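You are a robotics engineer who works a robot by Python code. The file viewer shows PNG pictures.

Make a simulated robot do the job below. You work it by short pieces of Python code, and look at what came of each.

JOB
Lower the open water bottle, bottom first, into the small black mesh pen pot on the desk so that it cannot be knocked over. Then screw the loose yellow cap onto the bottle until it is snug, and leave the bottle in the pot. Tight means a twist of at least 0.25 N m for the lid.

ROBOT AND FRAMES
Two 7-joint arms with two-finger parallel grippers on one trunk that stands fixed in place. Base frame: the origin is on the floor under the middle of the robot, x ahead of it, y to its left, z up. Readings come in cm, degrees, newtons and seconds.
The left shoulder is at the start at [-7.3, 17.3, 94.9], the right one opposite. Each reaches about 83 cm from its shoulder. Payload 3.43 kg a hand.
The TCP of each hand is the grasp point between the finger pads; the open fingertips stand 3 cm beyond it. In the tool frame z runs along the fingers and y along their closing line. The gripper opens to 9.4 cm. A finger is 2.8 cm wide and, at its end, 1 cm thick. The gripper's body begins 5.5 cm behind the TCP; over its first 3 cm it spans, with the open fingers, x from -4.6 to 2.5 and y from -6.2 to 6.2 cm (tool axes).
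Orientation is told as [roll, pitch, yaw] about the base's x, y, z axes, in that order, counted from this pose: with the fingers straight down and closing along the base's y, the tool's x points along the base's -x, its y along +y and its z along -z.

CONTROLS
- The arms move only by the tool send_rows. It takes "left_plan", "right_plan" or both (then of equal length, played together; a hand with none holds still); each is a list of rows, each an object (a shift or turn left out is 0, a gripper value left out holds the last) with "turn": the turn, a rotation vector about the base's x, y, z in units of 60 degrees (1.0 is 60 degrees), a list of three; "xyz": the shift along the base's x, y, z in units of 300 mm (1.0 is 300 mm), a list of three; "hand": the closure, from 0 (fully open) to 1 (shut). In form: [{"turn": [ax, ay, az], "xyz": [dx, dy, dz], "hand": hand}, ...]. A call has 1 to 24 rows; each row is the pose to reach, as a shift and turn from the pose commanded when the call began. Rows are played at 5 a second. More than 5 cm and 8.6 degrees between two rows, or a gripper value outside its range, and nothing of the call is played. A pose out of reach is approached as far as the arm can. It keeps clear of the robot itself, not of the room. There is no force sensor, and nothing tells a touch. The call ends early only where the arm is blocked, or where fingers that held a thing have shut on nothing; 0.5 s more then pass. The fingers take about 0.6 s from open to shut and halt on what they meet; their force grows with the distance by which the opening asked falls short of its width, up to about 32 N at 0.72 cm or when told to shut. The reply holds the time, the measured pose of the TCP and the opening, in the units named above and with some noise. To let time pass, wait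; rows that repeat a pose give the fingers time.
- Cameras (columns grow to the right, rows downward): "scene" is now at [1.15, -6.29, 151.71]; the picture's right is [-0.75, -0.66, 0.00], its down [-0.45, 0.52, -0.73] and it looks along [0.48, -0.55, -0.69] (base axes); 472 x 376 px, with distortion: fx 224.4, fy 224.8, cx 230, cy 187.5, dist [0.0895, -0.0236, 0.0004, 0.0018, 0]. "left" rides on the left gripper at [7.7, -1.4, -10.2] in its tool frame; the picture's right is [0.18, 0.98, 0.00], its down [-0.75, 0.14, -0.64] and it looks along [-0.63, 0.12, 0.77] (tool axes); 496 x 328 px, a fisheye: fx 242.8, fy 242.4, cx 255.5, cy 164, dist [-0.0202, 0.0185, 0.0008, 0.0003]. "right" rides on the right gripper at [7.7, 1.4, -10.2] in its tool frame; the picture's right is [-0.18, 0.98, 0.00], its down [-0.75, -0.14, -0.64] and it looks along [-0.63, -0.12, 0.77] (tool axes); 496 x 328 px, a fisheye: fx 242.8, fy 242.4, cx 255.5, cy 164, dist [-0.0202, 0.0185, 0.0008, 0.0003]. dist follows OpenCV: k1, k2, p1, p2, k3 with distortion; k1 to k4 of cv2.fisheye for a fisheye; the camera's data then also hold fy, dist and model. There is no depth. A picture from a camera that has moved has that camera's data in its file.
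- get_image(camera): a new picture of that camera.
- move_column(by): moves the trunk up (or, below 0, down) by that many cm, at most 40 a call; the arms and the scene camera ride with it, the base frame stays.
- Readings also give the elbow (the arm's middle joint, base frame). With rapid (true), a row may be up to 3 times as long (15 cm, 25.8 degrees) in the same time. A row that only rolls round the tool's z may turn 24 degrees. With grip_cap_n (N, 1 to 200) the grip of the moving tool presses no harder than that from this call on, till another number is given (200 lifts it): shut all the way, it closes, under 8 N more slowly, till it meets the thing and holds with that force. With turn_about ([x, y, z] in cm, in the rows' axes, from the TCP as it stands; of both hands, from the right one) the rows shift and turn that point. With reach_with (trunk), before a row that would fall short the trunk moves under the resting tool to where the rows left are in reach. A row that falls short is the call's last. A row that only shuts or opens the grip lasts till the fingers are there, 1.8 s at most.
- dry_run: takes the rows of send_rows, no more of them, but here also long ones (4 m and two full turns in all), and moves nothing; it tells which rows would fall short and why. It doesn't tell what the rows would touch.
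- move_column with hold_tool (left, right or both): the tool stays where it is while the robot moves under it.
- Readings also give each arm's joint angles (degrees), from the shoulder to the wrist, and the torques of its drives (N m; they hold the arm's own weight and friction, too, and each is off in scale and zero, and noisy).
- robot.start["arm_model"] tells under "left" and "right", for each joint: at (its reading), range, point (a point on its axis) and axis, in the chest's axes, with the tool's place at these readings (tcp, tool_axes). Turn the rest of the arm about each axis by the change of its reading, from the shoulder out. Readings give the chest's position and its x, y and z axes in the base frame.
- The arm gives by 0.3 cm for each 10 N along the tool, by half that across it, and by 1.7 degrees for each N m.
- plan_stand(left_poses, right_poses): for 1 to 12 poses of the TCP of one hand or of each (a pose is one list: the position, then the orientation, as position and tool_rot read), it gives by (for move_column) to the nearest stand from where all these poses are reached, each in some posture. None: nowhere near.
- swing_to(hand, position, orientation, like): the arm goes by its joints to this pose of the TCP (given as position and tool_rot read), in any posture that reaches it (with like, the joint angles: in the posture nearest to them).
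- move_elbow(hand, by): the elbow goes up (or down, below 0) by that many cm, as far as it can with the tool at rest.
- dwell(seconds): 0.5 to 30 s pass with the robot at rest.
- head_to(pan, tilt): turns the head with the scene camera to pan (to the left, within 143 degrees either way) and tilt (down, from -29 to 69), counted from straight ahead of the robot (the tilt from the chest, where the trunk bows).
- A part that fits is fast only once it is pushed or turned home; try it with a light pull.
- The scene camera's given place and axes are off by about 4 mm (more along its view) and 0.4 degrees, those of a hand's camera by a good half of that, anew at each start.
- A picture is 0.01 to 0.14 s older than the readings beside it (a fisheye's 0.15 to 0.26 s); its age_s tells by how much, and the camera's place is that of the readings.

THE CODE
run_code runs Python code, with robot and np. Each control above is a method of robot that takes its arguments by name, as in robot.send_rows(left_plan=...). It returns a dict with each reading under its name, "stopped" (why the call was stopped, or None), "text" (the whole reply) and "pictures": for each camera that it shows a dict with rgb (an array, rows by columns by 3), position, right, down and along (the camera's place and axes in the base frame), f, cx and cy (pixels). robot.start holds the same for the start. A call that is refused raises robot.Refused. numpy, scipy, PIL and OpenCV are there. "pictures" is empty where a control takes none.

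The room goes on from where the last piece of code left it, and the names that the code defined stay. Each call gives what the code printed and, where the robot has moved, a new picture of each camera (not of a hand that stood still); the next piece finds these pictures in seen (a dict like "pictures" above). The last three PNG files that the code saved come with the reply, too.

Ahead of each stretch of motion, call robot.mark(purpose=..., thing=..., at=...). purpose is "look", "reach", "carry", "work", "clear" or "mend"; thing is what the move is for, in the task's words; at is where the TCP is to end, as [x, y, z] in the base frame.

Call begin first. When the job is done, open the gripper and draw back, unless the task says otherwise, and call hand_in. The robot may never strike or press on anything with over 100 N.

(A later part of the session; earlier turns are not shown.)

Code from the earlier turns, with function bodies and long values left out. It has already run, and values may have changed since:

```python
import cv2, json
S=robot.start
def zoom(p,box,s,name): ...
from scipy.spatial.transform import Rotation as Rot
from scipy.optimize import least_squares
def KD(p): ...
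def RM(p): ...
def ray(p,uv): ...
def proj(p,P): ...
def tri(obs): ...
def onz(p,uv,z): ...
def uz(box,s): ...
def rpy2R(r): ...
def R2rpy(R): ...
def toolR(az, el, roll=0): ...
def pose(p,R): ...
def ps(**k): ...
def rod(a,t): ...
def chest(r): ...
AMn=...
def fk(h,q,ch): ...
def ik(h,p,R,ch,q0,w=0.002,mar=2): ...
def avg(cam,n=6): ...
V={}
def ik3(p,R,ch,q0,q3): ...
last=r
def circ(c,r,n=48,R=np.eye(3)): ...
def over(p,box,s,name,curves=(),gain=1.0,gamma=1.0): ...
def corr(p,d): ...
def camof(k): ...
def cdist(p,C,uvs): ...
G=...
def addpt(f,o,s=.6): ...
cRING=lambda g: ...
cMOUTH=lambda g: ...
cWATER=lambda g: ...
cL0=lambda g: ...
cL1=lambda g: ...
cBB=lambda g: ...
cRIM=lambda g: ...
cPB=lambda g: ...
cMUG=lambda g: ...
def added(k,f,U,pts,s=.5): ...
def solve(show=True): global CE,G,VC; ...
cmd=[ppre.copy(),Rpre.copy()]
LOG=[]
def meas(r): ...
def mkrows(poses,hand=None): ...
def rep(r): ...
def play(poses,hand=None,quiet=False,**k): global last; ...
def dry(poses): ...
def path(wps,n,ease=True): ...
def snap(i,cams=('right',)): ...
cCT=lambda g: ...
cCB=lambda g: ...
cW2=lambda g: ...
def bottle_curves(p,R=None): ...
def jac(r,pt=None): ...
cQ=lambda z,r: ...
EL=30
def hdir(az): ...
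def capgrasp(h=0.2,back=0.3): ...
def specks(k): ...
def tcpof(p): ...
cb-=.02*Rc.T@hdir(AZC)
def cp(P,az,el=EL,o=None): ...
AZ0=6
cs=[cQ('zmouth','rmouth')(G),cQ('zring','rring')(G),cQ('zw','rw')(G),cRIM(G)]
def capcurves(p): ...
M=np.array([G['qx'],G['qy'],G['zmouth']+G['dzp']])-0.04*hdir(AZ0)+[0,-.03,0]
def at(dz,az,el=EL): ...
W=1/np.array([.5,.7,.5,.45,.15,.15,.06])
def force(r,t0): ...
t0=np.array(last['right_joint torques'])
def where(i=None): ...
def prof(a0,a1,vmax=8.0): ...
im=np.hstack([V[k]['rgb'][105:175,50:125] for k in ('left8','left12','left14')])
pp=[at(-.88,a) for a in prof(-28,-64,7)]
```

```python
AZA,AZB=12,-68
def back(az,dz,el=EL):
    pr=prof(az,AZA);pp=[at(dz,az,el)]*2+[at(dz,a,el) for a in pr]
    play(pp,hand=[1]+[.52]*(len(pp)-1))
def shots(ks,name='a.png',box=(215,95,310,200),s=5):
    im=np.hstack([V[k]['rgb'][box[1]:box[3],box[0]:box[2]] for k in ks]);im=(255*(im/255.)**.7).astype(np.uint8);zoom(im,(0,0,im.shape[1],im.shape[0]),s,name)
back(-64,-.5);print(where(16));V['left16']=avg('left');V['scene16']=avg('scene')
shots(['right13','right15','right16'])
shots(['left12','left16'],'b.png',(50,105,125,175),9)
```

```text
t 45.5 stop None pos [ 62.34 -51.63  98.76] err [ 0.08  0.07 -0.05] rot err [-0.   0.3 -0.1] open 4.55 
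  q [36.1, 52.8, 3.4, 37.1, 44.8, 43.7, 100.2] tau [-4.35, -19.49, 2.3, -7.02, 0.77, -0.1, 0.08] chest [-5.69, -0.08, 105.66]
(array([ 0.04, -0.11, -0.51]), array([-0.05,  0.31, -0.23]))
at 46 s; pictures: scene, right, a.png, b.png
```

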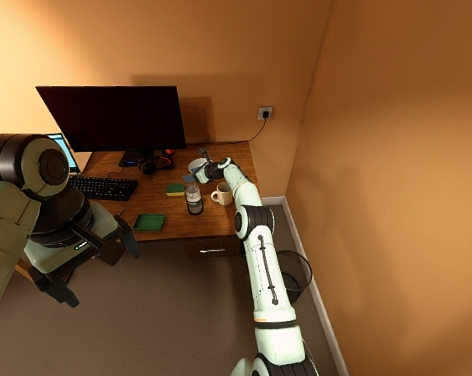

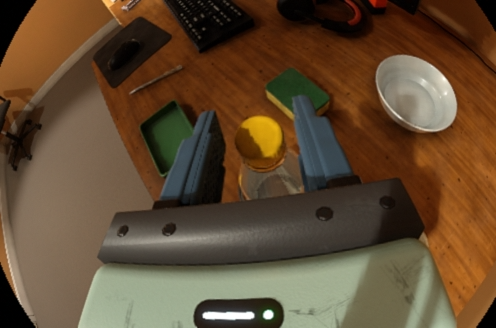

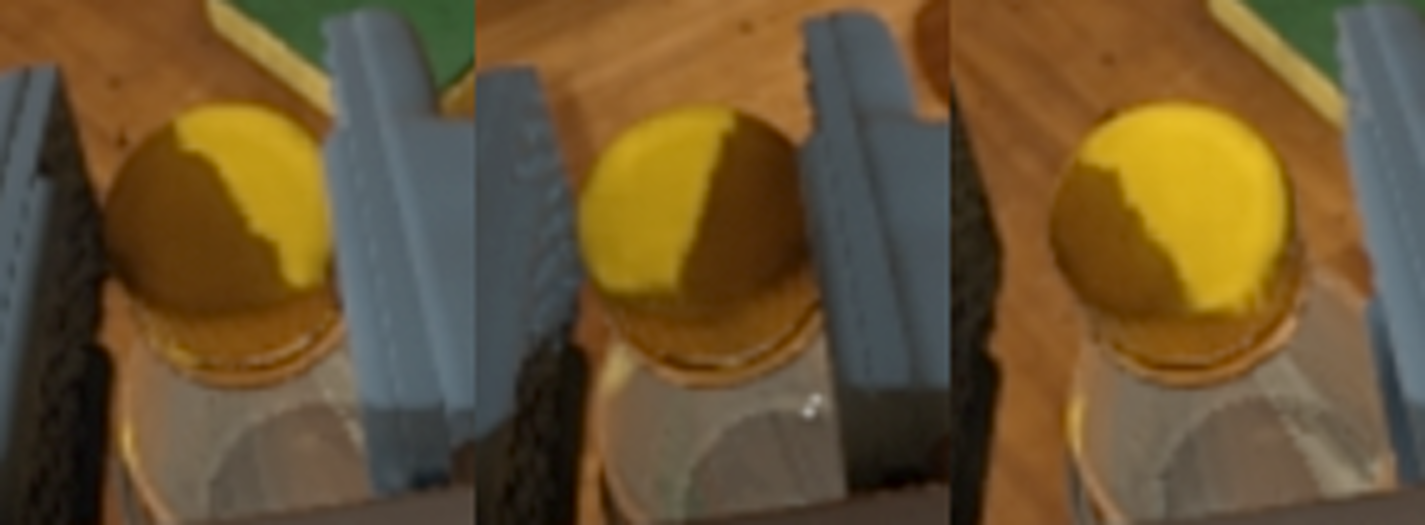

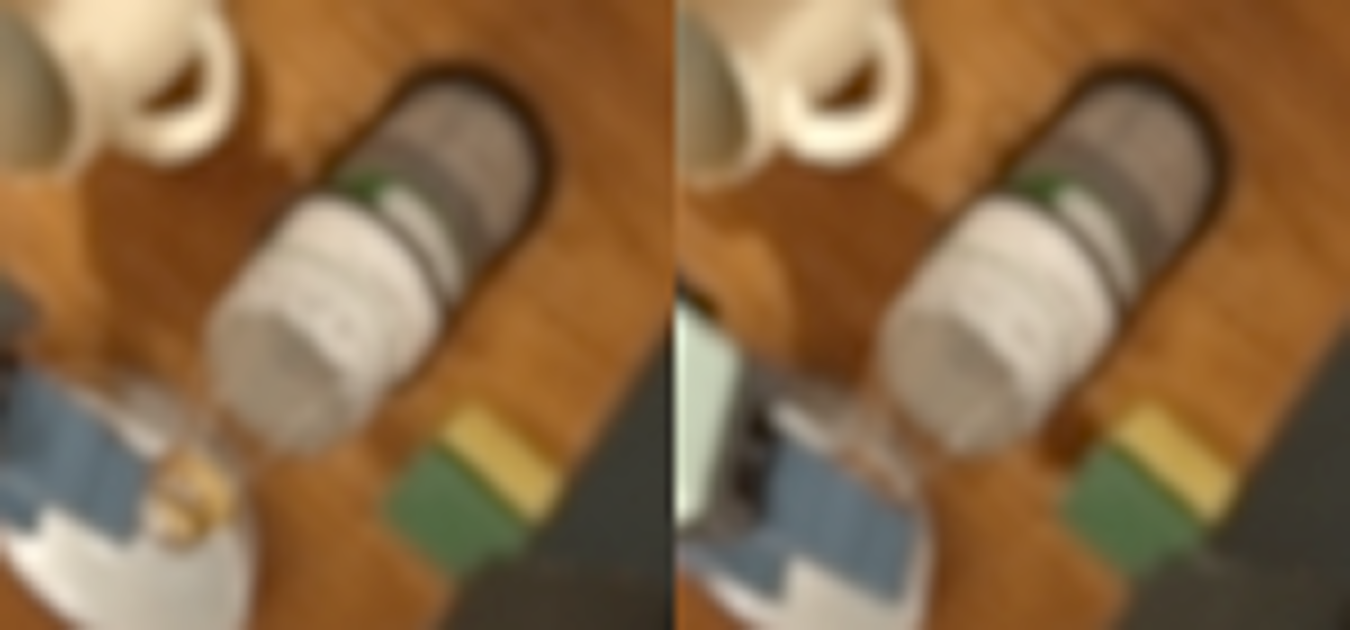

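```python
def stroke(dz,press,i,el=EL,cap=25):
    pr=prof(AZA,AZB);pp=[at(dz,AZA,el),at(dz-press,AZA,el)]+[at(dz-press-.06*(AZA-a)/80,a,el) for a in pr]
    play(pp,hand=1,grip_cap_n=cap);w=where(i);print(w);return w[0][2]
z=stroke(-.5,.5,17)
back(AZB,z);print(where(18));V['left18']=avg('left');V['scene18']=avg('scene')
shots(['right16','right17','right18'])
shots(['left16','left18'],'b.png',(50,105,125,175),9)
```

```text
t 49.4 stop None pos [ 63.24 -49.93  98.83] err [ 0.   -0.06  0.58] rot err [-0.1 -0.2  0.5] open 3.06 
  q [8.0, 62.6, -14.0, 31.8, 111.6, -52.5, 84.0] tau [-4.75, -14.56, 0.38, -4.32, 0.15, -0.16, 0.22] chest [-5.73, -0.04, 105.67]
(array([-0.08, -0.02, -0.6 ]), array([-0.28, -0.13,  0.28]))
t 52.8 stop None pos [ 62.28 -51.67  98.72] err [0.02 0.03 0.01] rot err [-0.2  0.2 -0.3] open 4.53 
  q [36.6, 52.9, 4.5, 37.4, 44.2, 43.4, 99.8] tau [-4.59, -19.68, 2.33, -6.9, 0.7, -0.07, 0.06] chest [-5.64, -0.09, 105.71]
(array([-0.11, -0.02, -0.58]), array([-0.1 ,  0.09, -0.04]))
at 53 s; pictures: scene, a.png, b.png
```

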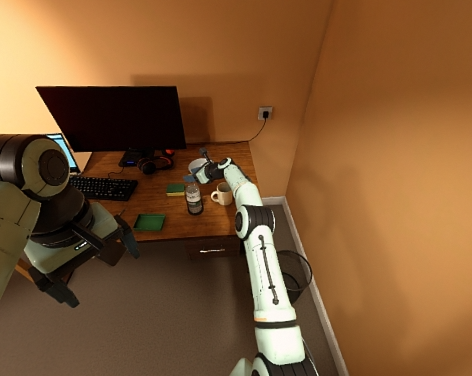

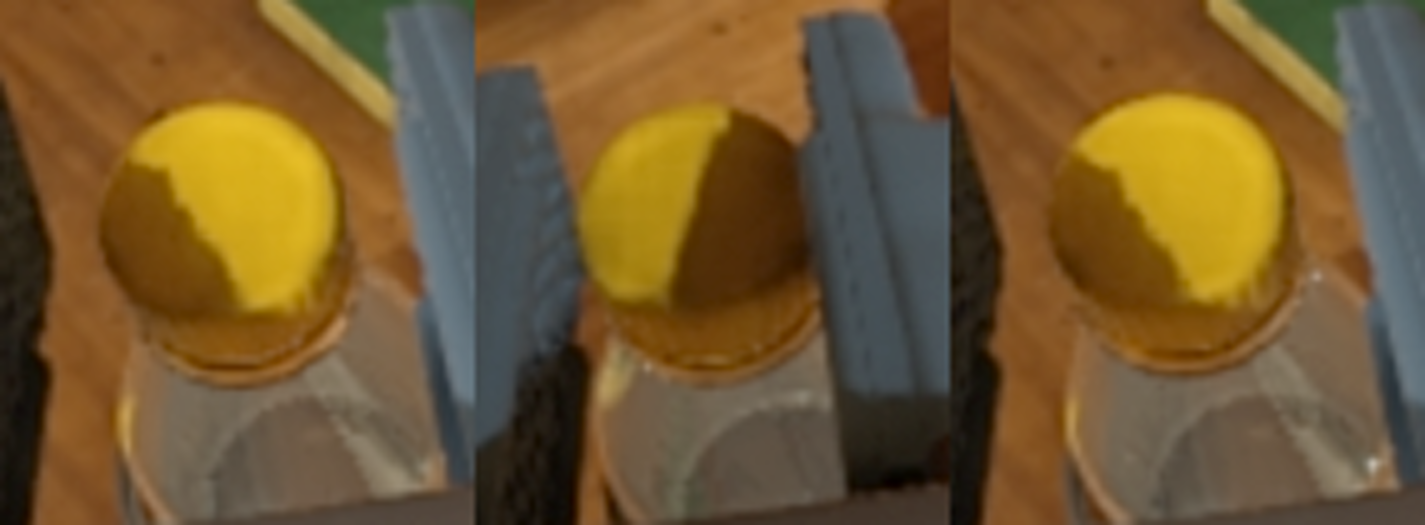

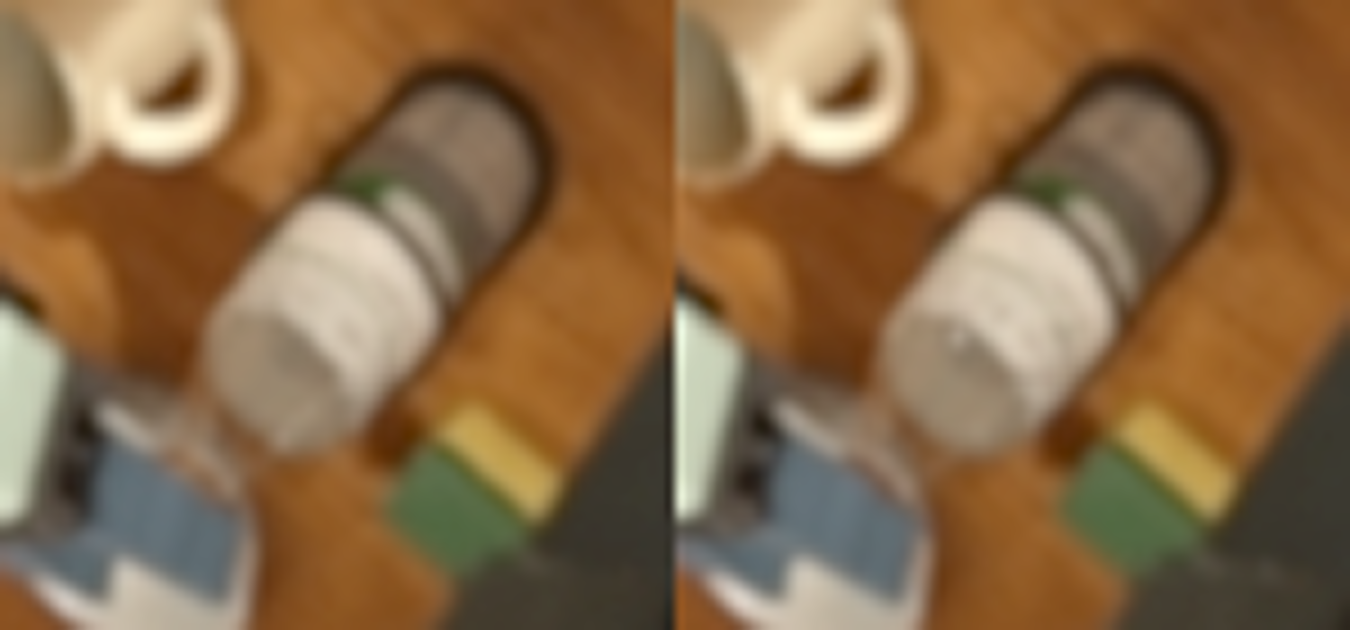

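```python
z=stroke(-.58,.55,19)
back(AZB,-.63);print(where(20));V['left20']=avg('left');V['scene20']=avg('scene')
shots(['right18','right19','right20'])
shots(['left18','left20'],'b.png',(50,105,125,175),9)
```

```text
t 56.8 stop None pos [ 63.31 -49.88  98.52] err [ 0.07 -0.01  0.4 ] rot err [-0.4 -0.2  0.2] open 3.05 
  q [8.1, 62.2, -13.1, 33.2, 109.6, -52.5, 85.5] tau [-4.46, -15.23, 0.72, -4.53, 0.2, -0.19, 0.12] chest [-5.69, -0.04, 105.71]
(array([ 0.14,  0.07, -0.68]), array([-0.52, -0.3 ,  0.36]))
t 60.3 stop None pos [ 62.21 -51.69  98.69] err [-0.05  0.01  0.01] rot err [-0.2  0.1  0.1] open 4.57 
  q [36.5, 53.2, 4.1, 36.8, 44.3, 44.1, 99.8] tau [-4.28, -19.76, 2.1, -6.84, 0.64, -0.13, 0.15] chest [-5.64, -0.09, 105.76]
(array([ 0.01, -0.01, -0.46]), array([-0.17,  0.07,  0.23]))
at 60 s; pictures: scene, a.png, b.png
```

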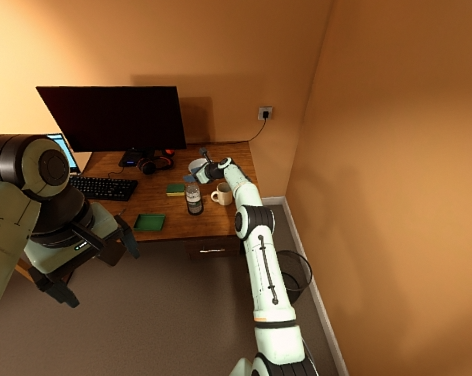

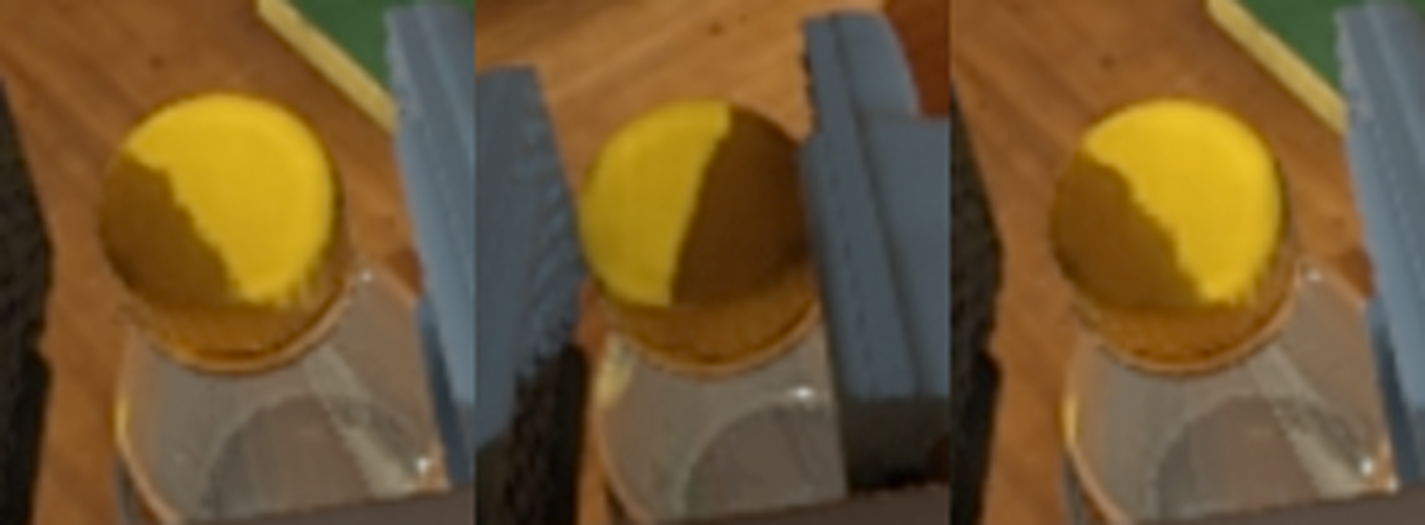

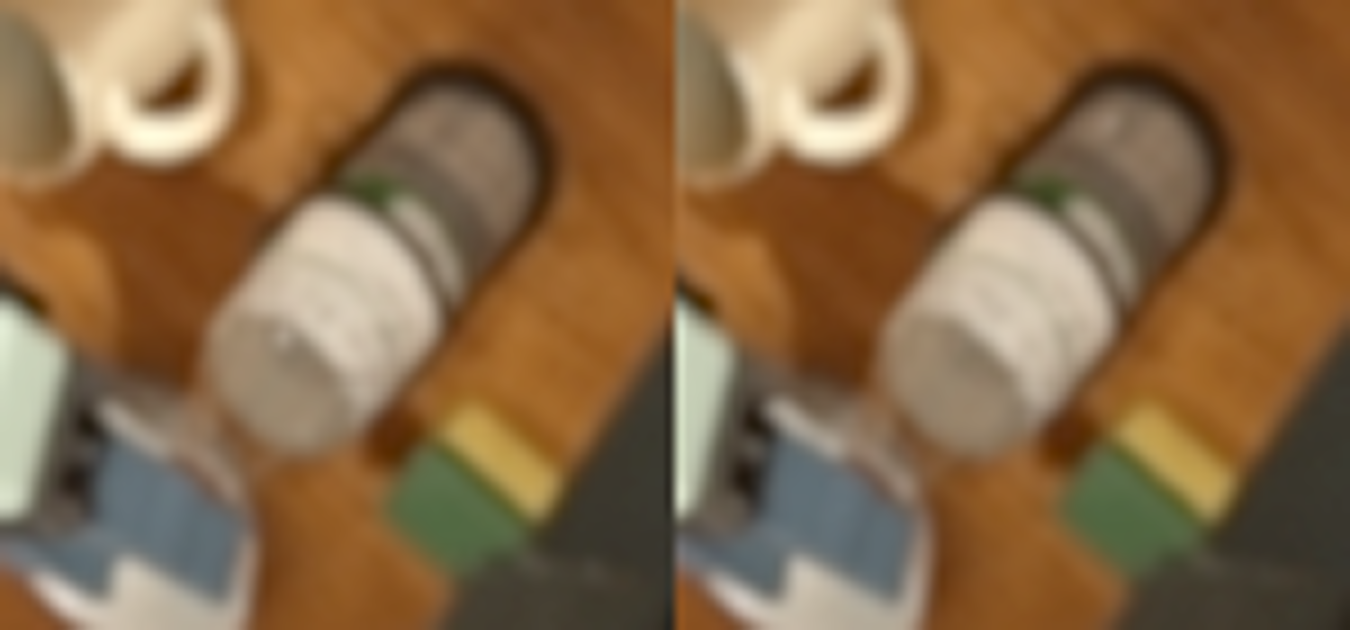

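```python
z=stroke(-.63,.7,21)
back(AZB,-.70);print(where(22));V['left22']=avg('left');V['scene22']=avg('scene')
shots(['right20','right21','right22'])
shots(['left20','left22'],'b.png',(50,105,125,175),9)
```

```text
t 64.0 stop None pos [ 63.31 -49.72  98.69] err [0.07 0.15 0.77] rot err [-0.6  0.   0.3] open 3.11 
  q [8.2, 62.5, -13.2, 32.4, 109.8, -52.7, 84.9] tau [-5.0, -12.39, 1.66, -3.23, 1.06, 0.16, 0.31] chest [-5.7, 0.02, 105.71]
(array([-0.  ,  0.03, -0.59]), array([-0.7 , -0.08,  0.29]))
t 67.4 stop None pos [ 62.25 -51.63  98.64] err [-0.01  0.07  0.03] rot err [-0.1  0.2  0. ] open 4.6 
  q [37.0, 53.1, 5.9, 37.3, 42.6, 43.2, 100.3] tau [-4.13, -19.57, 2.71, -6.69, 0.8, -0.16, 0.06] chest [-5.73, 0.0, 105.68]
(array([ 0.05,  0.05, -0.58]), array([-0.12,  0.13,  0.02]))
at 67 s; pictures: scene, a.png, b.png
```

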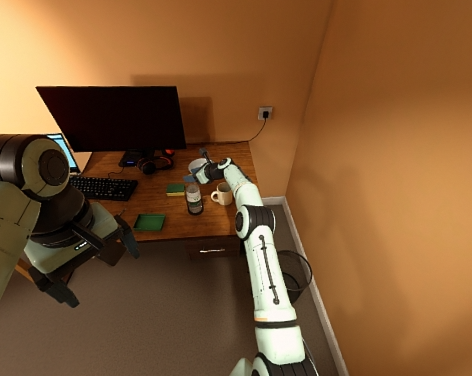

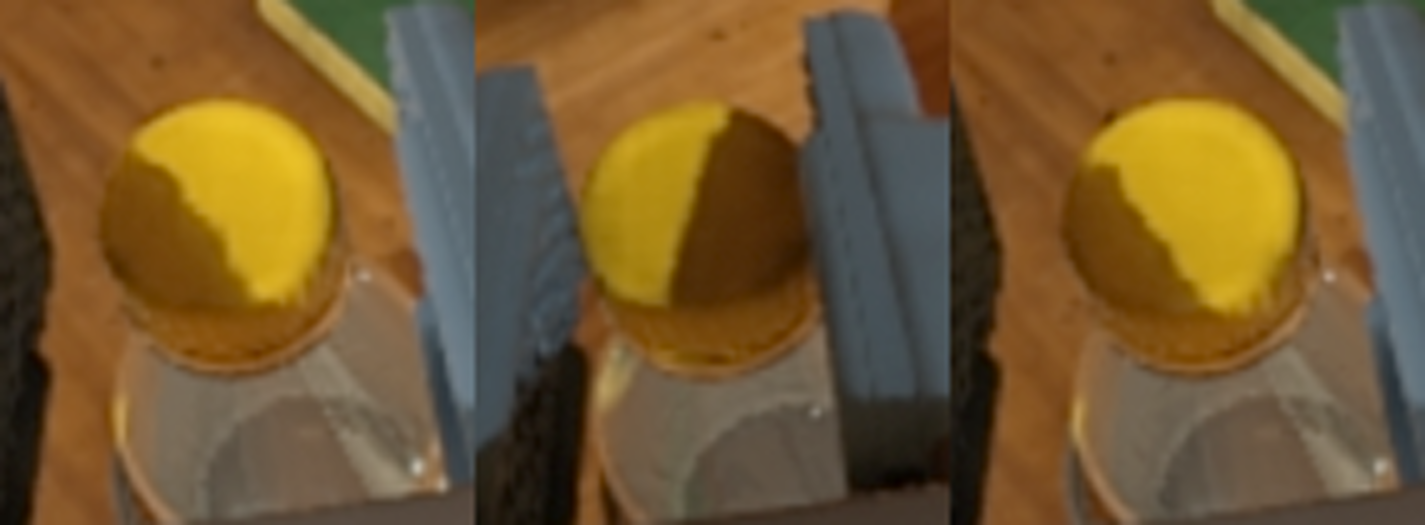

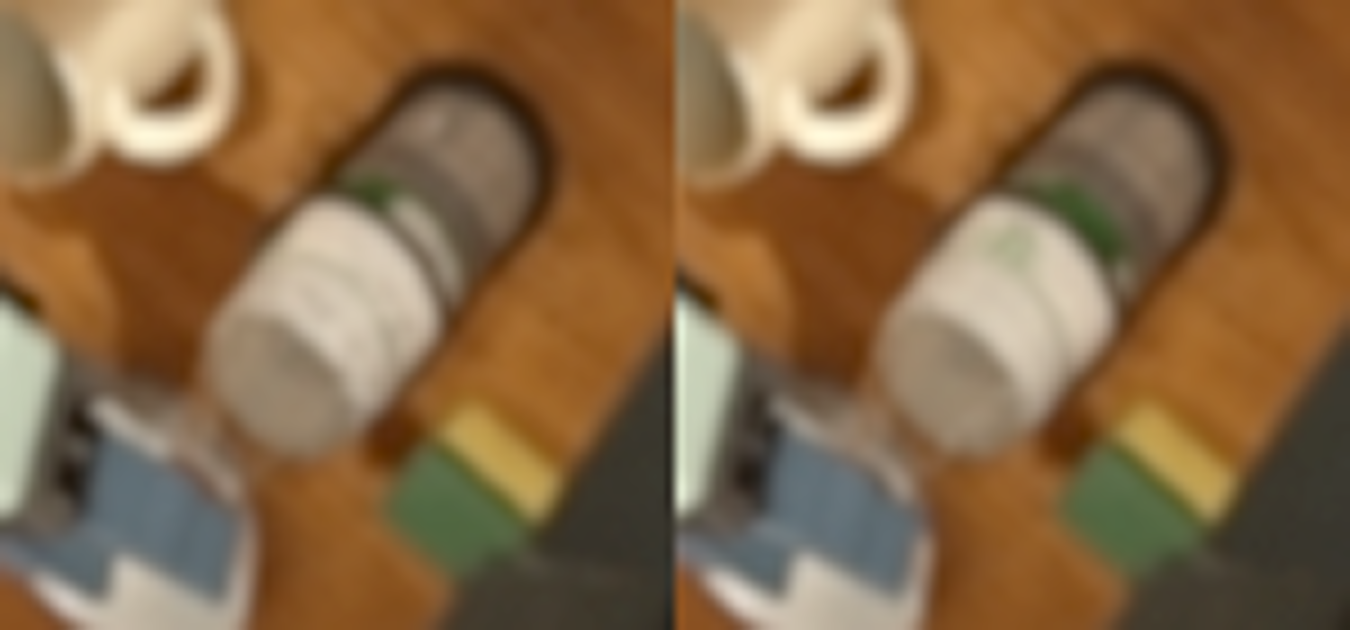

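```python
M=M+0.15*toolR(AZA,EL)[:,1]
def atp(dz,press,az): return at(dz-press,az,EL+0.65*press)
DZ=-.68
t0=np.mean([l[0]['right_joint torques'] for l in LOG if abs(l[0]['right_opening']-4.55)<.1],0);print(t0)
play([atp(DZ,0,AZA)]*2,hand=[.52,1],grip_cap_n=200);print(force(last,t0))
for a,b in ((0,1.0),(1.0,1.7)):
    r=play([atp(DZ,p,AZA) for p in np.linspace(a,b,4)[1:]]);F=force(r,t0);print('F',F,where())
    if r['stopped'] or F>24:break
where(23);V['left23']=avg('left')
shots(['right22','right23'])
print(jac(last,cb).round(2))
```

```text
[ -4.337 -19.625   2.36   -6.862   0.728  -0.115   0.088]
t 68.1 stop None pos [ 62.32 -51.87  98.63] err [ 0.03 -0.02  0.  ] rot err [0.1 0.1 0.1] open 3.06 
  q [37.0, 53.6, 5.8, 36.2, 42.5, 43.7, 100.7] tau [-4.81, -19.52, 2.21, -7.03, 0.65, -0.21, 0.12] chest [-5.73, 0.0, 105.68]
-0.044745219890298074
t 69.2 stop None pos [ 62.29 -51.87  98.61] err [-0.03 -0.03  0.97] rot err [ 0.2 -0.7 -0.3] open 3.06 
  q [37.0, 54.0, 5.8, 35.8, 42.6, 43.8, 100.7] tau [-1.51, -10.91, -0.23, -1.03, -1.07, 0.08, -0.02] chest [-5.76, 0.21, 105.69]
F 13.185962018046443 (array([ 0.04,  0.05, -0.61]), array([ 0.37, -0.77, -0.14]))
t 70.0 stop None pos [ 62.3  -51.86  98.59] err [-0.04 -0.02  1.63] rot err [ 0.3 -1.5 -0.3] open 3.06 
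  q [37.2, 54.2, 6.1, 35.7, 43.0, 43.5, 100.2] tau [0.39, -4.0, -2.32, 2.02, -2.39, 0.14, -0.09] chest [-5.82, 0.12, 105.77]
F 22.25045132241568 (array([ 0.13,  0.03, -0.63]), array([ 0.4 , -1.62, -0.22]))
[[-0.35  0.    0.18 -0.09  0.08 -0.07 -0.  ]
 [-0.63  0.21  0.29  0.24  0.06  0.22  0.02]
 [-0.2  -0.71  0.21 -0.4   0.13 -0.03  0.  ]
 [-0.08  0.62  0.67  0.58  0.81  0.44  0.85]
 [ 0.34  0.75 -0.66  0.75 -0.52  0.27  0.18]
 [-0.94  0.22  0.33  0.32 -0.25  0.86 -0.49]]
at 70 s; pictures: scene, right, a.png
```

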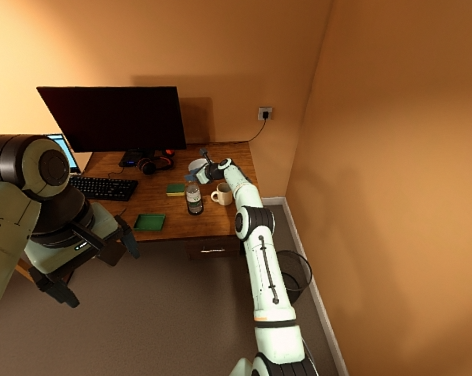

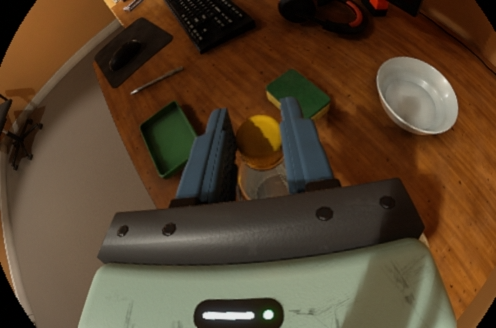

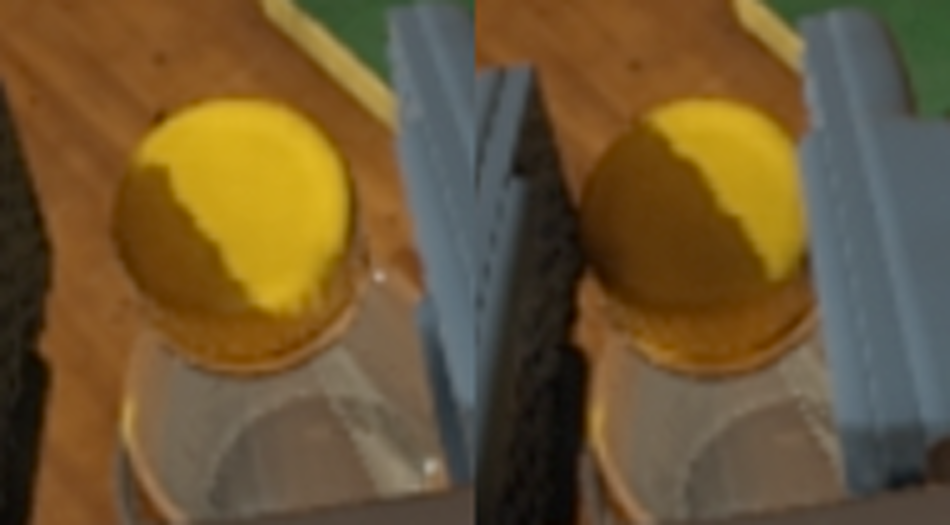

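```python
def atp(dz,press,az): return at(dz-press,az,EL+0.85*press)
PR=2.15
r=play([atp(DZ,1.93,AZA),atp(DZ,PR,AZA)]);print('F',force(r,t0));TW=[(AZA,r)]
az=AZA
for k in range(3):
    if r['stopped']:break
    r=play([atp(DZ,PR,az-d) for d in (2,4,6)]);az-=6;TW.append((az,r));print(az,'F',force(r,t0),where(24+k));V[f'left{24+k}']=avg('left')
shots(['right23','right24','right25','right26'],s=4)
shots(['left23','left24','left25','left26'],'b.png',(65,105,120,160),7)
```

```text
t 70.7 stop None pos [ 62.37 -51.89  98.59] err [-0.01 -0.06  2.06] rot err [ 0.3 -2.1 -0.2] open 3.06 
  q [37.0, 54.9, 5.7, 34.3, 42.6, 44.1, 100.9] tau [0.74, -0.53, -4.18, 4.07, -3.43, 0.51, -0.14] chest [-5.86, 0.14, 105.77]
F 28.011674751271258
t 71.7 stop None pos [ 62.35 -51.65  98.5 ] err [-0.01  0.02  1.97] rot err [-0.1 -2.   0.2] open 3.06 
  q [36.7, 49.6, 6.8, 45.8, 44.7, 33.6, 99.5] tau [1.59, -0.46, -3.6, 5.36, -2.46, 0.34, 0.09] chest [-5.86, 0.14, 105.76]
6 F 28.27140613649309 (array([ 0.15,  0.  , -0.85]), array([ 0.02, -2.22,  0.19]))
t 72.7 stop None pos [ 62.36 -51.44  98.47] err [0.01 0.07 1.94] rot err [-0.4 -1.9  0.6] open 3.06 
  q [35.4, 46.5, 6.8, 52.8, 46.3, 24.8, 100.3] tau [1.15, -1.28, -2.9, 4.9, -1.66, 0.45, 0.17] chest [-5.85, 0.14, 105.76]
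0 F 26.70582448901655 (array([ 0.1 ,  0.07, -0.75]), array([-0.44, -1.84,  0.4 ]))
t 73.7 stop None pos [ 62.4  -51.4   98.59] err [ 0.04 -0.05  2.06] rot err [-0.5 -2.   0.5] open 3.06 
  q [33.9, 44.4, 6.6, 58.1, 47.9, 16.4, 101.9] tau [0.74, -1.29, -3.08, 4.94, -0.99, 0.51, 0.33] chest [-5.86, 0.14, 105.76]
-6 F 26.357537919676567 (array([ 0.12, -0.04, -0.67]), array([-0.51, -2.05,  0.52]))
at 74 s; pictures: scene, right, a.png, b.png
```

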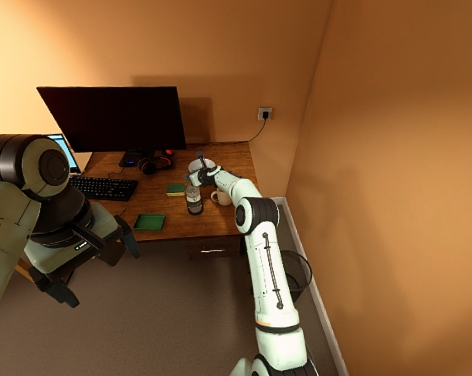

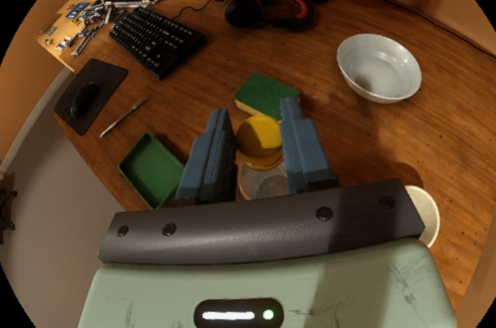

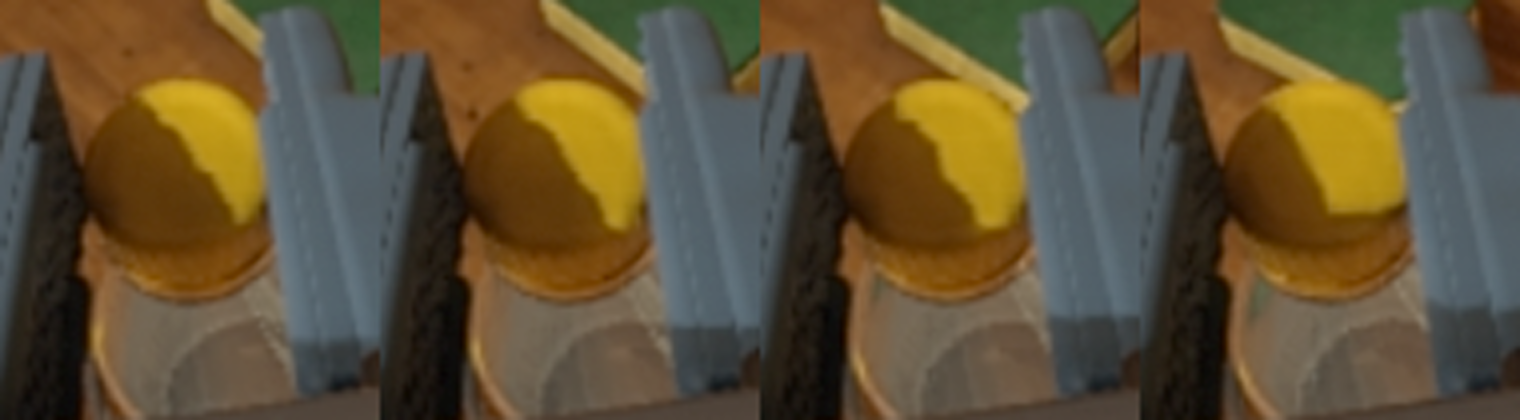

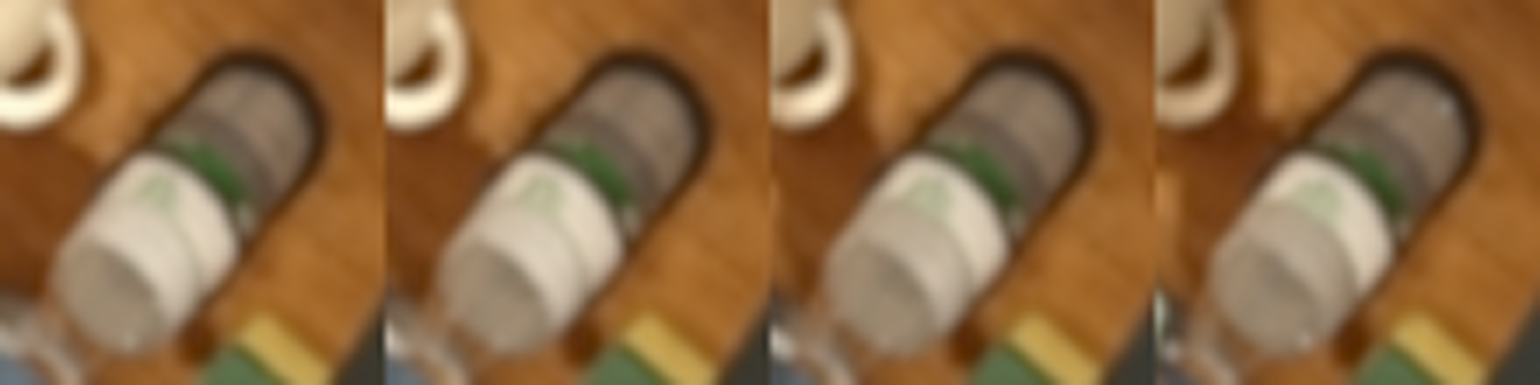

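```python
def links(r):
    q=r['right_joint angles'];m=AMn['right'];ch=chest(r);R=np.eye(3);t=np.zeros(3);o=[]
    for i in range(7):
        p=R@m['pt'][i]+t;a=R@m['ax'][i]
        Ri=rod(m['ax'][i],np.radians(q[i]-m['at'][i]));t=R@(m['pt'][i]-Ri@m['pt'][i])+t;R=R@Ri
        o.append((ch[1]@p/100,ch[1]@a,ch[1]@R))
    return o
def Yg(r):
    L=links(r);Y=np.zeros((7,28+7));g=np.array([0,0,9.81])
    for j in range(7):
        for k in range(j,7):
            Y[j,4*k]=L[j][1]@np.cross(L[k][0]-L[j][0],g)
            for c in range(3):Y[j,4*k+1+c]=L[j][1]@np.cross(L[k][2][:,c],g)
        Y[j,28+j]=1
    return Y
free=[S,V['right2']['rd']]+[l[0] for l in LOG if (l[0]['right_opening']>4 and abs(l[0]['right_opening']-6.49)>.005) or 29<l[0]['clock']<36.5 or abs(l[0]['clock']-68.1)<.05]
sg=np.array([.35,.45,.35,.3,.09,.09,.04]);pri=np.r_[np.tile([1,.15,.15,.15],7),np.ones(4)*.4,np.ones(3)*.1];m0=np.r_[np.tile([1,0,0,0],7),np.zeros(7)]
Ym=np.vstack([Yg(r)/sg[:,None] for r in free]+[np.diag(1/pri)]);bm=np.r_[np.concatenate([np.array(r['right_joint torques'])/sg for r in free]),m0/pri]
th=np.linalg.lstsq(Ym,bm,rcond=None)[0]
print(len(free),np.std([np.array(r['right_joint torques'])-Yg(r)@th for r in free],0))
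def wrench(r):
    d=np.array(r['right_joint torques'])-Yg(r)@th;J=jac(r,cb+toolR(0,EL).T@[0,0,.8]).T;s=np.hypot(sg,.04*d)
    Aw=np.vstack([J/s[:,None],np.diag(1/np.array([4,4,100,.35,.35,2.]))]);w=np.linalg.lstsq(Aw,np.r_[d/s,np.zeros(6)],rcond=None)[0]
    return w.round(2),round(float(np.sqrt(np.linalg.inv(Aw.T@Aw)[5,5])),2)
for l in LOG:
    if l[0]['clock']>37.5 and l[0]['right_opening']<4:print(l[0]['clock'],*wrench(l[0]))
def unwrap(k,z0=82,z1=87):
    p=corr(V[k],CE[camof(k)]);a0=np.degrees(np.arctan2(*(p['position'][:2]-M[:2])[::-1]));an=np.radians(a0+np.arange(-60,61));zs=np.arange(z1,z0,-.06)
    P=np.stack(np.broadcast_arrays(M[0]+3.3*np.cos(an)[None],M[1]+.3+3.3*np.sin(an)[None],zs[:,None]),-1);uv=proj(p,P.reshape(-1,3)).reshape(len(zs),-1,2).astype(np.float32)
    return cv2.remap(V[k]['rgb'],uv[...,0],uv[...,1],cv2.INTER_CUBIC)
def turn(k0,k1):
    f=lambda k:(lambda u:np.log((u[...,1]+15)/(u[...,0]+15)))(unwrap(k).astype(float))
    a,b=f(k0),f(k1);sc_=[np.corrcoef(a[:,max(s,0)+10:111+min(s,0)].ravel(),b[:,max(-s,0)+10:111-max(s,0)].ravel())[0,1] for s in range(-10,50)];return int(np.argmax(sc_))-10,round(max(sc_),2)
print([turn('left23',f'left{i}') for i in (22,24,25,26)])
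zoom(np.vstack([unwrap(f'left{i}') for i in (23,24,25,26)]),(0,0,121,400),3,'a.png')
```

```text
16 [0.419 0.303 0.151 0.234 0.073 0.075 0.035]
37.6 [-0.75  0.7  -3.37 -0.17 -0.23 -0.23] 0.3
37.9 [ 1.32  0.25 -6.03 -0.11 -0.13 -0.13] 0.3
40.2 [ 0.38  0.59 -4.62 -0.03  0.1  -0.17] 0.17
42.1 [ 0.24  0.06 -6.06  0.07  0.08 -0.07] 0.34
49.4 [ 0.24  0.01 -6.96  0.    0.   -0.26] 0.36
56.8 [-1.03 -0.25 -5.98  0.28  0.05  0.02] 0.37
64.0 [ 0.7   0.91 -9.83  0.37 -0.05 -0.1 ] 0.37
68.1 [ 1.01 -0.08  0.04 -0.02  0.2  -0.01] 0.34
69.2 [  0.04  -0.1  -13.59  -0.13  -0.17  -0.08] 0.36
70.0 [  1.69  -1.2  -22.94  -0.17  -0.07   0.  ] 0.37
70.7 [  1.21  -0.12 -27.79  -0.4    0.25  -0.13] 0.38
71.7 [ -0.31   0.25 -28.11  -0.24  -0.02  -0.42] 0.35
72.7 [ -1.17   0.82 -26.    -0.19   0.    -0.49] 0.32
73.7 [ -2.14   1.69 -25.2   -0.17   0.14  -0.76] 0.29
[(1, np.float64(0.98)), (0, np.float64(1.0)), (2, np.float64(0.99)), (6, np.float64(0.98))]
at 74 s; pictures: a.png
```

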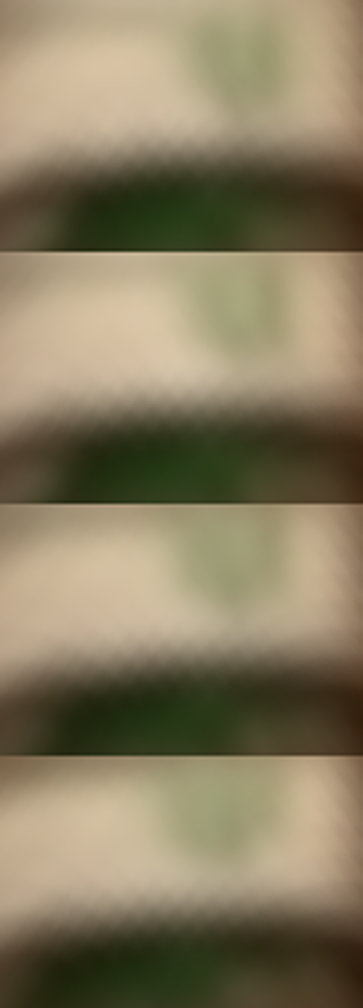

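```python
for k in range(2):
    r=play([atp(DZ,PR,az-d) for d in (2,4.5,7,9)]);az-=9;TW.append((az,r));print(az,wrench(r),where(27+k));V[f'left{27+k}']=avg('left');print(turn('left23',f'left{27+k}'))
    if r['stopped']:break
shots(['right26','right27','right28'],s=4)
shots(['left26','left27','left28'],'b.png',(65,105,120,160),8)
```

```text
t 74.8 stop None pos [ 62.52 -51.17  98.48] err [ 0.12 -0.05  1.95] rot err [-0.9 -1.7  0.5] open 3.06 
  q [28.9, 42.6, 2.0, 63.0, 49.6, 6.2, 107.8] tau [0.67, -1.1, -2.23, 5.05, -0.26, 0.79, 0.3] chest [-5.84, 0.15, 105.76]
-15 (array([ -2.4 ,   1.54, -24.66,  -0.16,   0.11,  -0.72]), 0.27) (array([ 0.22, -0.02, -0.69]), array([-0.81, -1.7 ,  0.66]))
(9, np.float64(0.95))
t 75.9 stop None pos [ 62.62 -50.8   98.56] err [0.14 0.09 2.03] rot err [-0.8 -1.6  0.4] open 3.06 
  q [18.9, 42.6, -10.8, 65.3, 54.4, -0.7, 116.1] tau [0.6, 0.11, -1.36, 5.39, 0.28, 1.26, 0.28] chest [-5.85, 0.15, 105.76]
-24 (array([ -1.71,   0.94, -25.52,  -0.13,   0.1 ,  -0.69]), 0.27) (array([ 0.27, -0.01, -0.7 ]), array([-0.93, -1.75,  0.47]))
(19, np.float64(0.87))
at 76 s; pictures: scene, right, a.png, b.png
```

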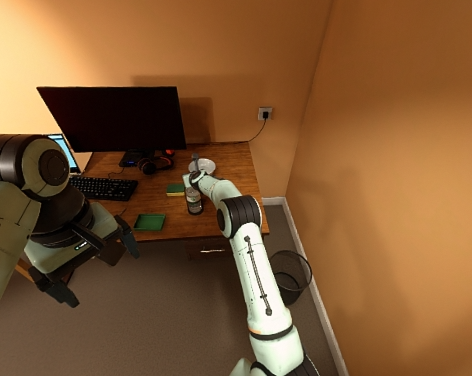

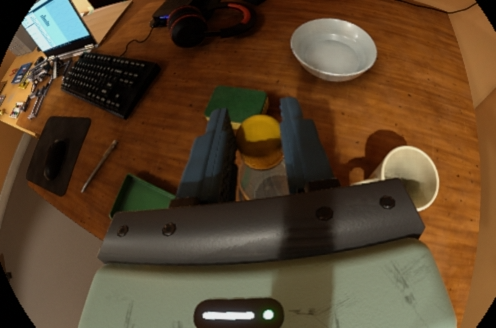

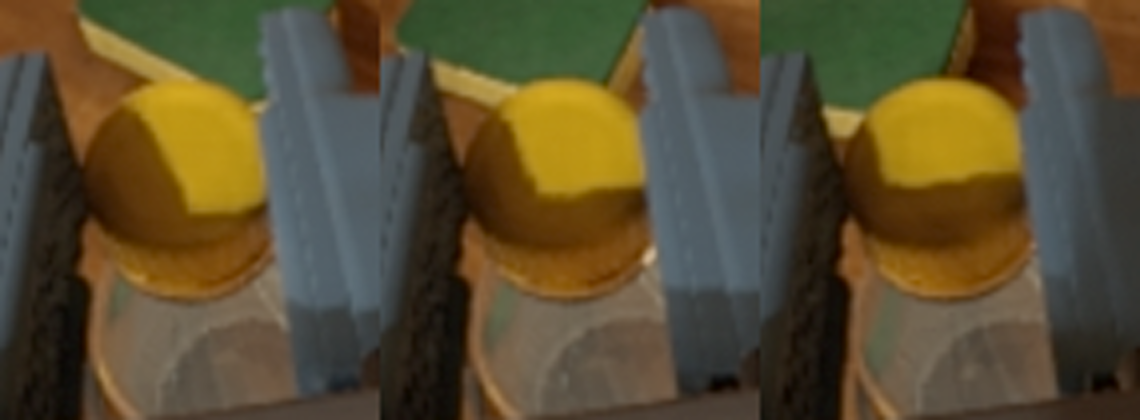

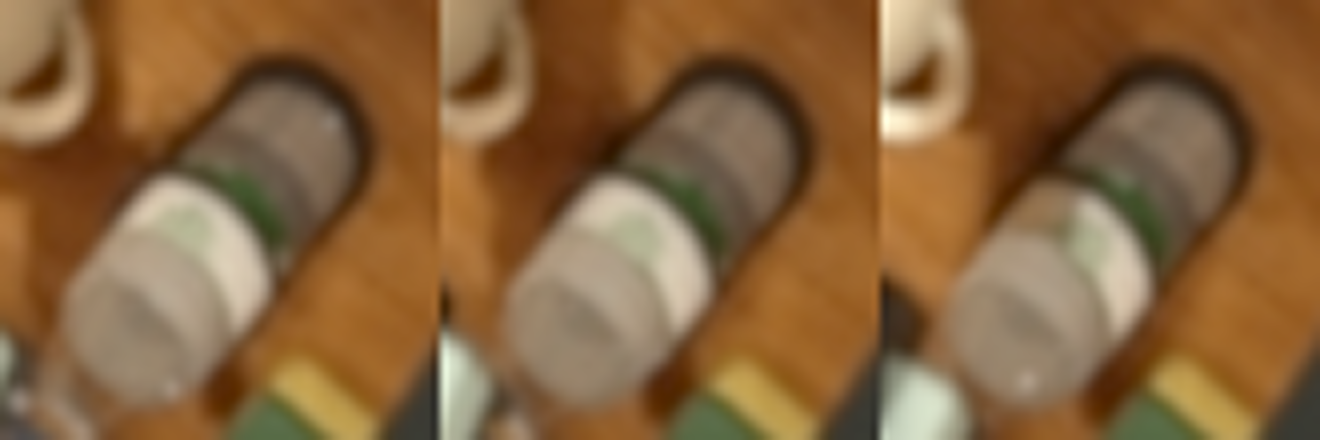

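```python
rl=last
pend=at(DZ,az)[0]-13*hdir(az)+[0,0,0.5]
robot.mark(purpose='clear',thing='yellow cap',at=[float(v) for v in pend])
pp=[atp(DZ,p,az) for p in (1.75,1.2,.65,.2,0,0)]
r=play(pp,hand=[1]*5+[.4]);print(where(29),wrench(r))
d=np.array(rl['right_joint torques'])-np.array(r['right_joint torques']);print(d)
J=jac(rl,cb+toolR(0,EL).T@[0,0,.8]);print(J.round(3))
# hand's give from the background
def grey(k):return cv2.createCLAHE(3,(4,4)).apply(cv2.cvtColor(V[k]['rgb'],cv2.COLOR_RGB2GRAY))
a,b=grey('right28'),grey('right29');mk=np.zeros_like(a);mk[5:170,30:470]=255;mk[85:,140:370]=0
p0=cv2.goodFeaturesToTrack(a,200,.02,6,mask=mk);p1,st,er=cv2.calcOpticalFlowPyrLK(a,b,p0,None,winSize=(15,15))
pa=V['right28'];P=np.array([onz(pa,u,77) for u in p0[:,0]]);ok=(st[:,0]==1)&(np.linalg.norm(P-pa['position'],axis=1)<150)
s=least_squares(lambda x:(proj(corr(pa,x),P[ok])-p1[ok,0]).ravel(),np.zeros(6),loss='cauchy',f_scale=.2)
print('free minus loaded: shift',RM(pa)@s.x[:3],'turn',RM(pa)@s.x[3:],ok.sum())
shots(['right28','right29'])
```

```text
t 77.3 stop None pos [ 62.47 -51.01  98.73] err [ 0.08 -0.15  0.1 ] rot err [-0.1 -0.4  0.3] open 5.66 
  q [20.7, 41.3, -7.3, 67.2, 53.7, -2.6, 114.9] tau [-5.5, -18.66, 1.24, -6.64, 0.01, -0.43, 0.08] chest [-5.61, -0.05, 105.67]
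(array([ 0.09, -0.08, -0.57]), array([-0.08, -0.23,  0.14])) (array([-2.72,  1.96,  1.44, -0.07,  0.16, -0.22]), 0.21)
[ 6.1  18.77 -2.6  12.03  0.27  1.69  0.2 ]
[[-0.353  0.022  0.235 -0.185  0.002  0.033  0.004]
 [-0.635  0.23   0.439  0.175  0.009  0.211  0.009]
 [-0.203 -0.716  0.07  -0.463 -0.002 -0.086  0.   ]
 [-0.075  0.349  0.688  0.462  0.796  0.587  0.794]
 [ 0.341  0.889 -0.457  0.875 -0.336  0.226 -0.348]
 [-0.937  0.296  0.564  0.146 -0.503  0.778 -0.498]]
free minus loaded: shift [-0.219  0.017  0.039] turn [ 0.089 -0.288 -1.2  ] 181
at 77 s; pictures: scene, right, a.png
```

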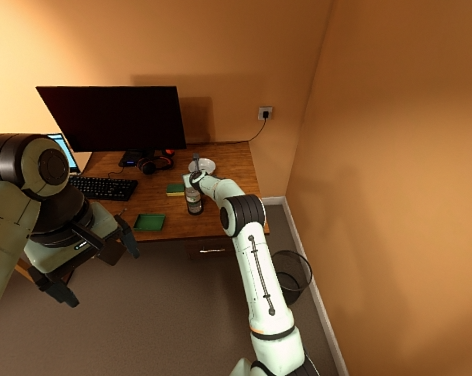

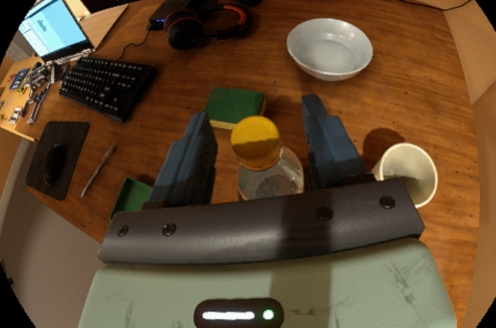

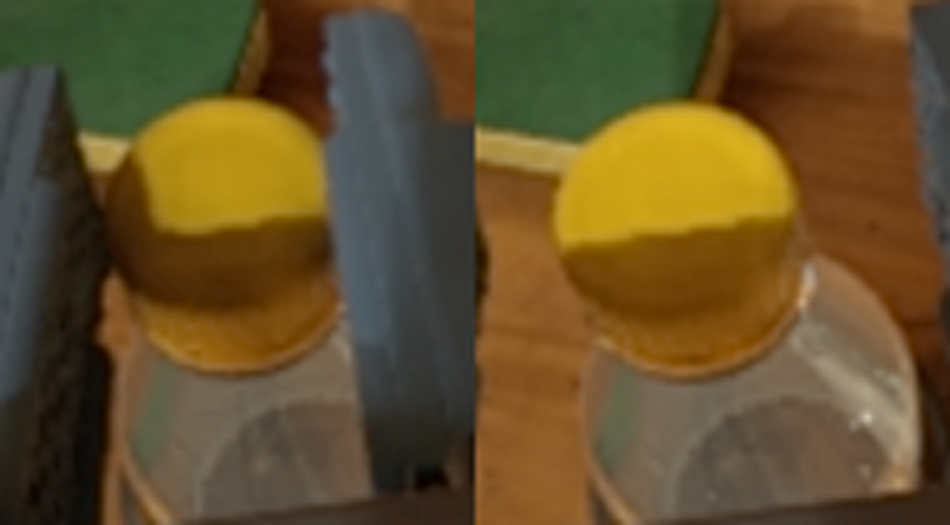

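```python
M=M-0.2*toolR(az,EL)[:,1]+0.04*hdir(az)
def atp(dz,press,az):
    p,R=at(dz-press,az,EL+0.85*press);return p-np.array([.04,0,0])*press,R
robot.mark(purpose='work',thing='yellow cap',at=[float(v) for v in at(DZ,-44)[0]])
DZ=-.72
r=play([atp(DZ,0,az)]*2,hand=[.55,1]);t1=np.array(r['right_joint torques']);print(where(30))
for ps_ in ((.4,1.0,1.6,2.1),(2.4,2.6),(2.8,2.95)):
    r=play([atp(DZ,p,az) for p in ps_]);F=force(r,t1);w=where();print('F',F,w);PR=ps_[-1]
    if r['stopped'] or F>37 or w[0][2]<-.95:break
where(31);V['left31']=avg('left');rb_=r
shots(['right30','right31'])
```

```text
t 78.4 stop None pos [ 62.51 -50.65  98.69] err [-0.    0.04  0.1 ] rot err [-0.3 -0.2  0.3] open 3.06 
  q [20.2, 41.4, -7.8, 67.1, 54.1, -2.8, 114.7] tau [-4.75, -17.58, 1.01, -6.08, 0.07, -0.24, 0.14] chest [-5.6, -0.05, 105.68]
(array([-0.1 , -0.14, -0.52]), array([-0.31, -0.25,  0.26]))
t 79.6 stop None pos [ 62.66 -50.8   98.59] err [ 0.15 -0.07  2.06] rot err [-1.  -1.6 -0. ] open 3.06 
  q [18.3, 42.5, -11.3, 65.8, 56.1, -1.5, 114.8] tau [-0.11, 0.92, -0.84, 5.37, 0.34, 1.78, 0.23] chest [-5.86, 0.1, 105.7]
F 25.093624124392324 (array([-0.  , -0.08, -0.66]), array([-1.13, -1.64, -0.07]))
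t 80.5 stop None pos [ 62.66 -50.83  98.58] err [ 0.15 -0.09  2.53] rot err [-1.3 -2.2 -0.3] open 3.06 
  q [18.2, 42.8, -11.4, 65.4, 56.5, -1.6, 114.7] tau [0.77, 4.77, -0.93, 7.63, 0.25, 2.25, 0.14] chest [-5.98, 0.21, 105.68]
F 30.185463166523853 (array([ 0.14, -0.19, -0.72]), array([-1.36, -2.18, -0.34]))
t 81.4 stop None pos [ 62.66 -50.86  98.57] err [ 0.15 -0.12  2.87] rot err [-1.1 -2.6 -0.2] open 3.06 
  q [18.4, 43.0, -11.4, 65.0, 56.9, -1.2, 114.5] tau [2.06, 7.96, -1.83, 9.75, 0.14, 2.51, 0.09] chest [-6.01, 0.24, 105.68]
F 34.758947797855754 (array([ 0.1 , -0.18, -0.68]), array([-1.21, -2.66, -0.16]))
at 81 s; pictures: scene, right, left, a.png
```

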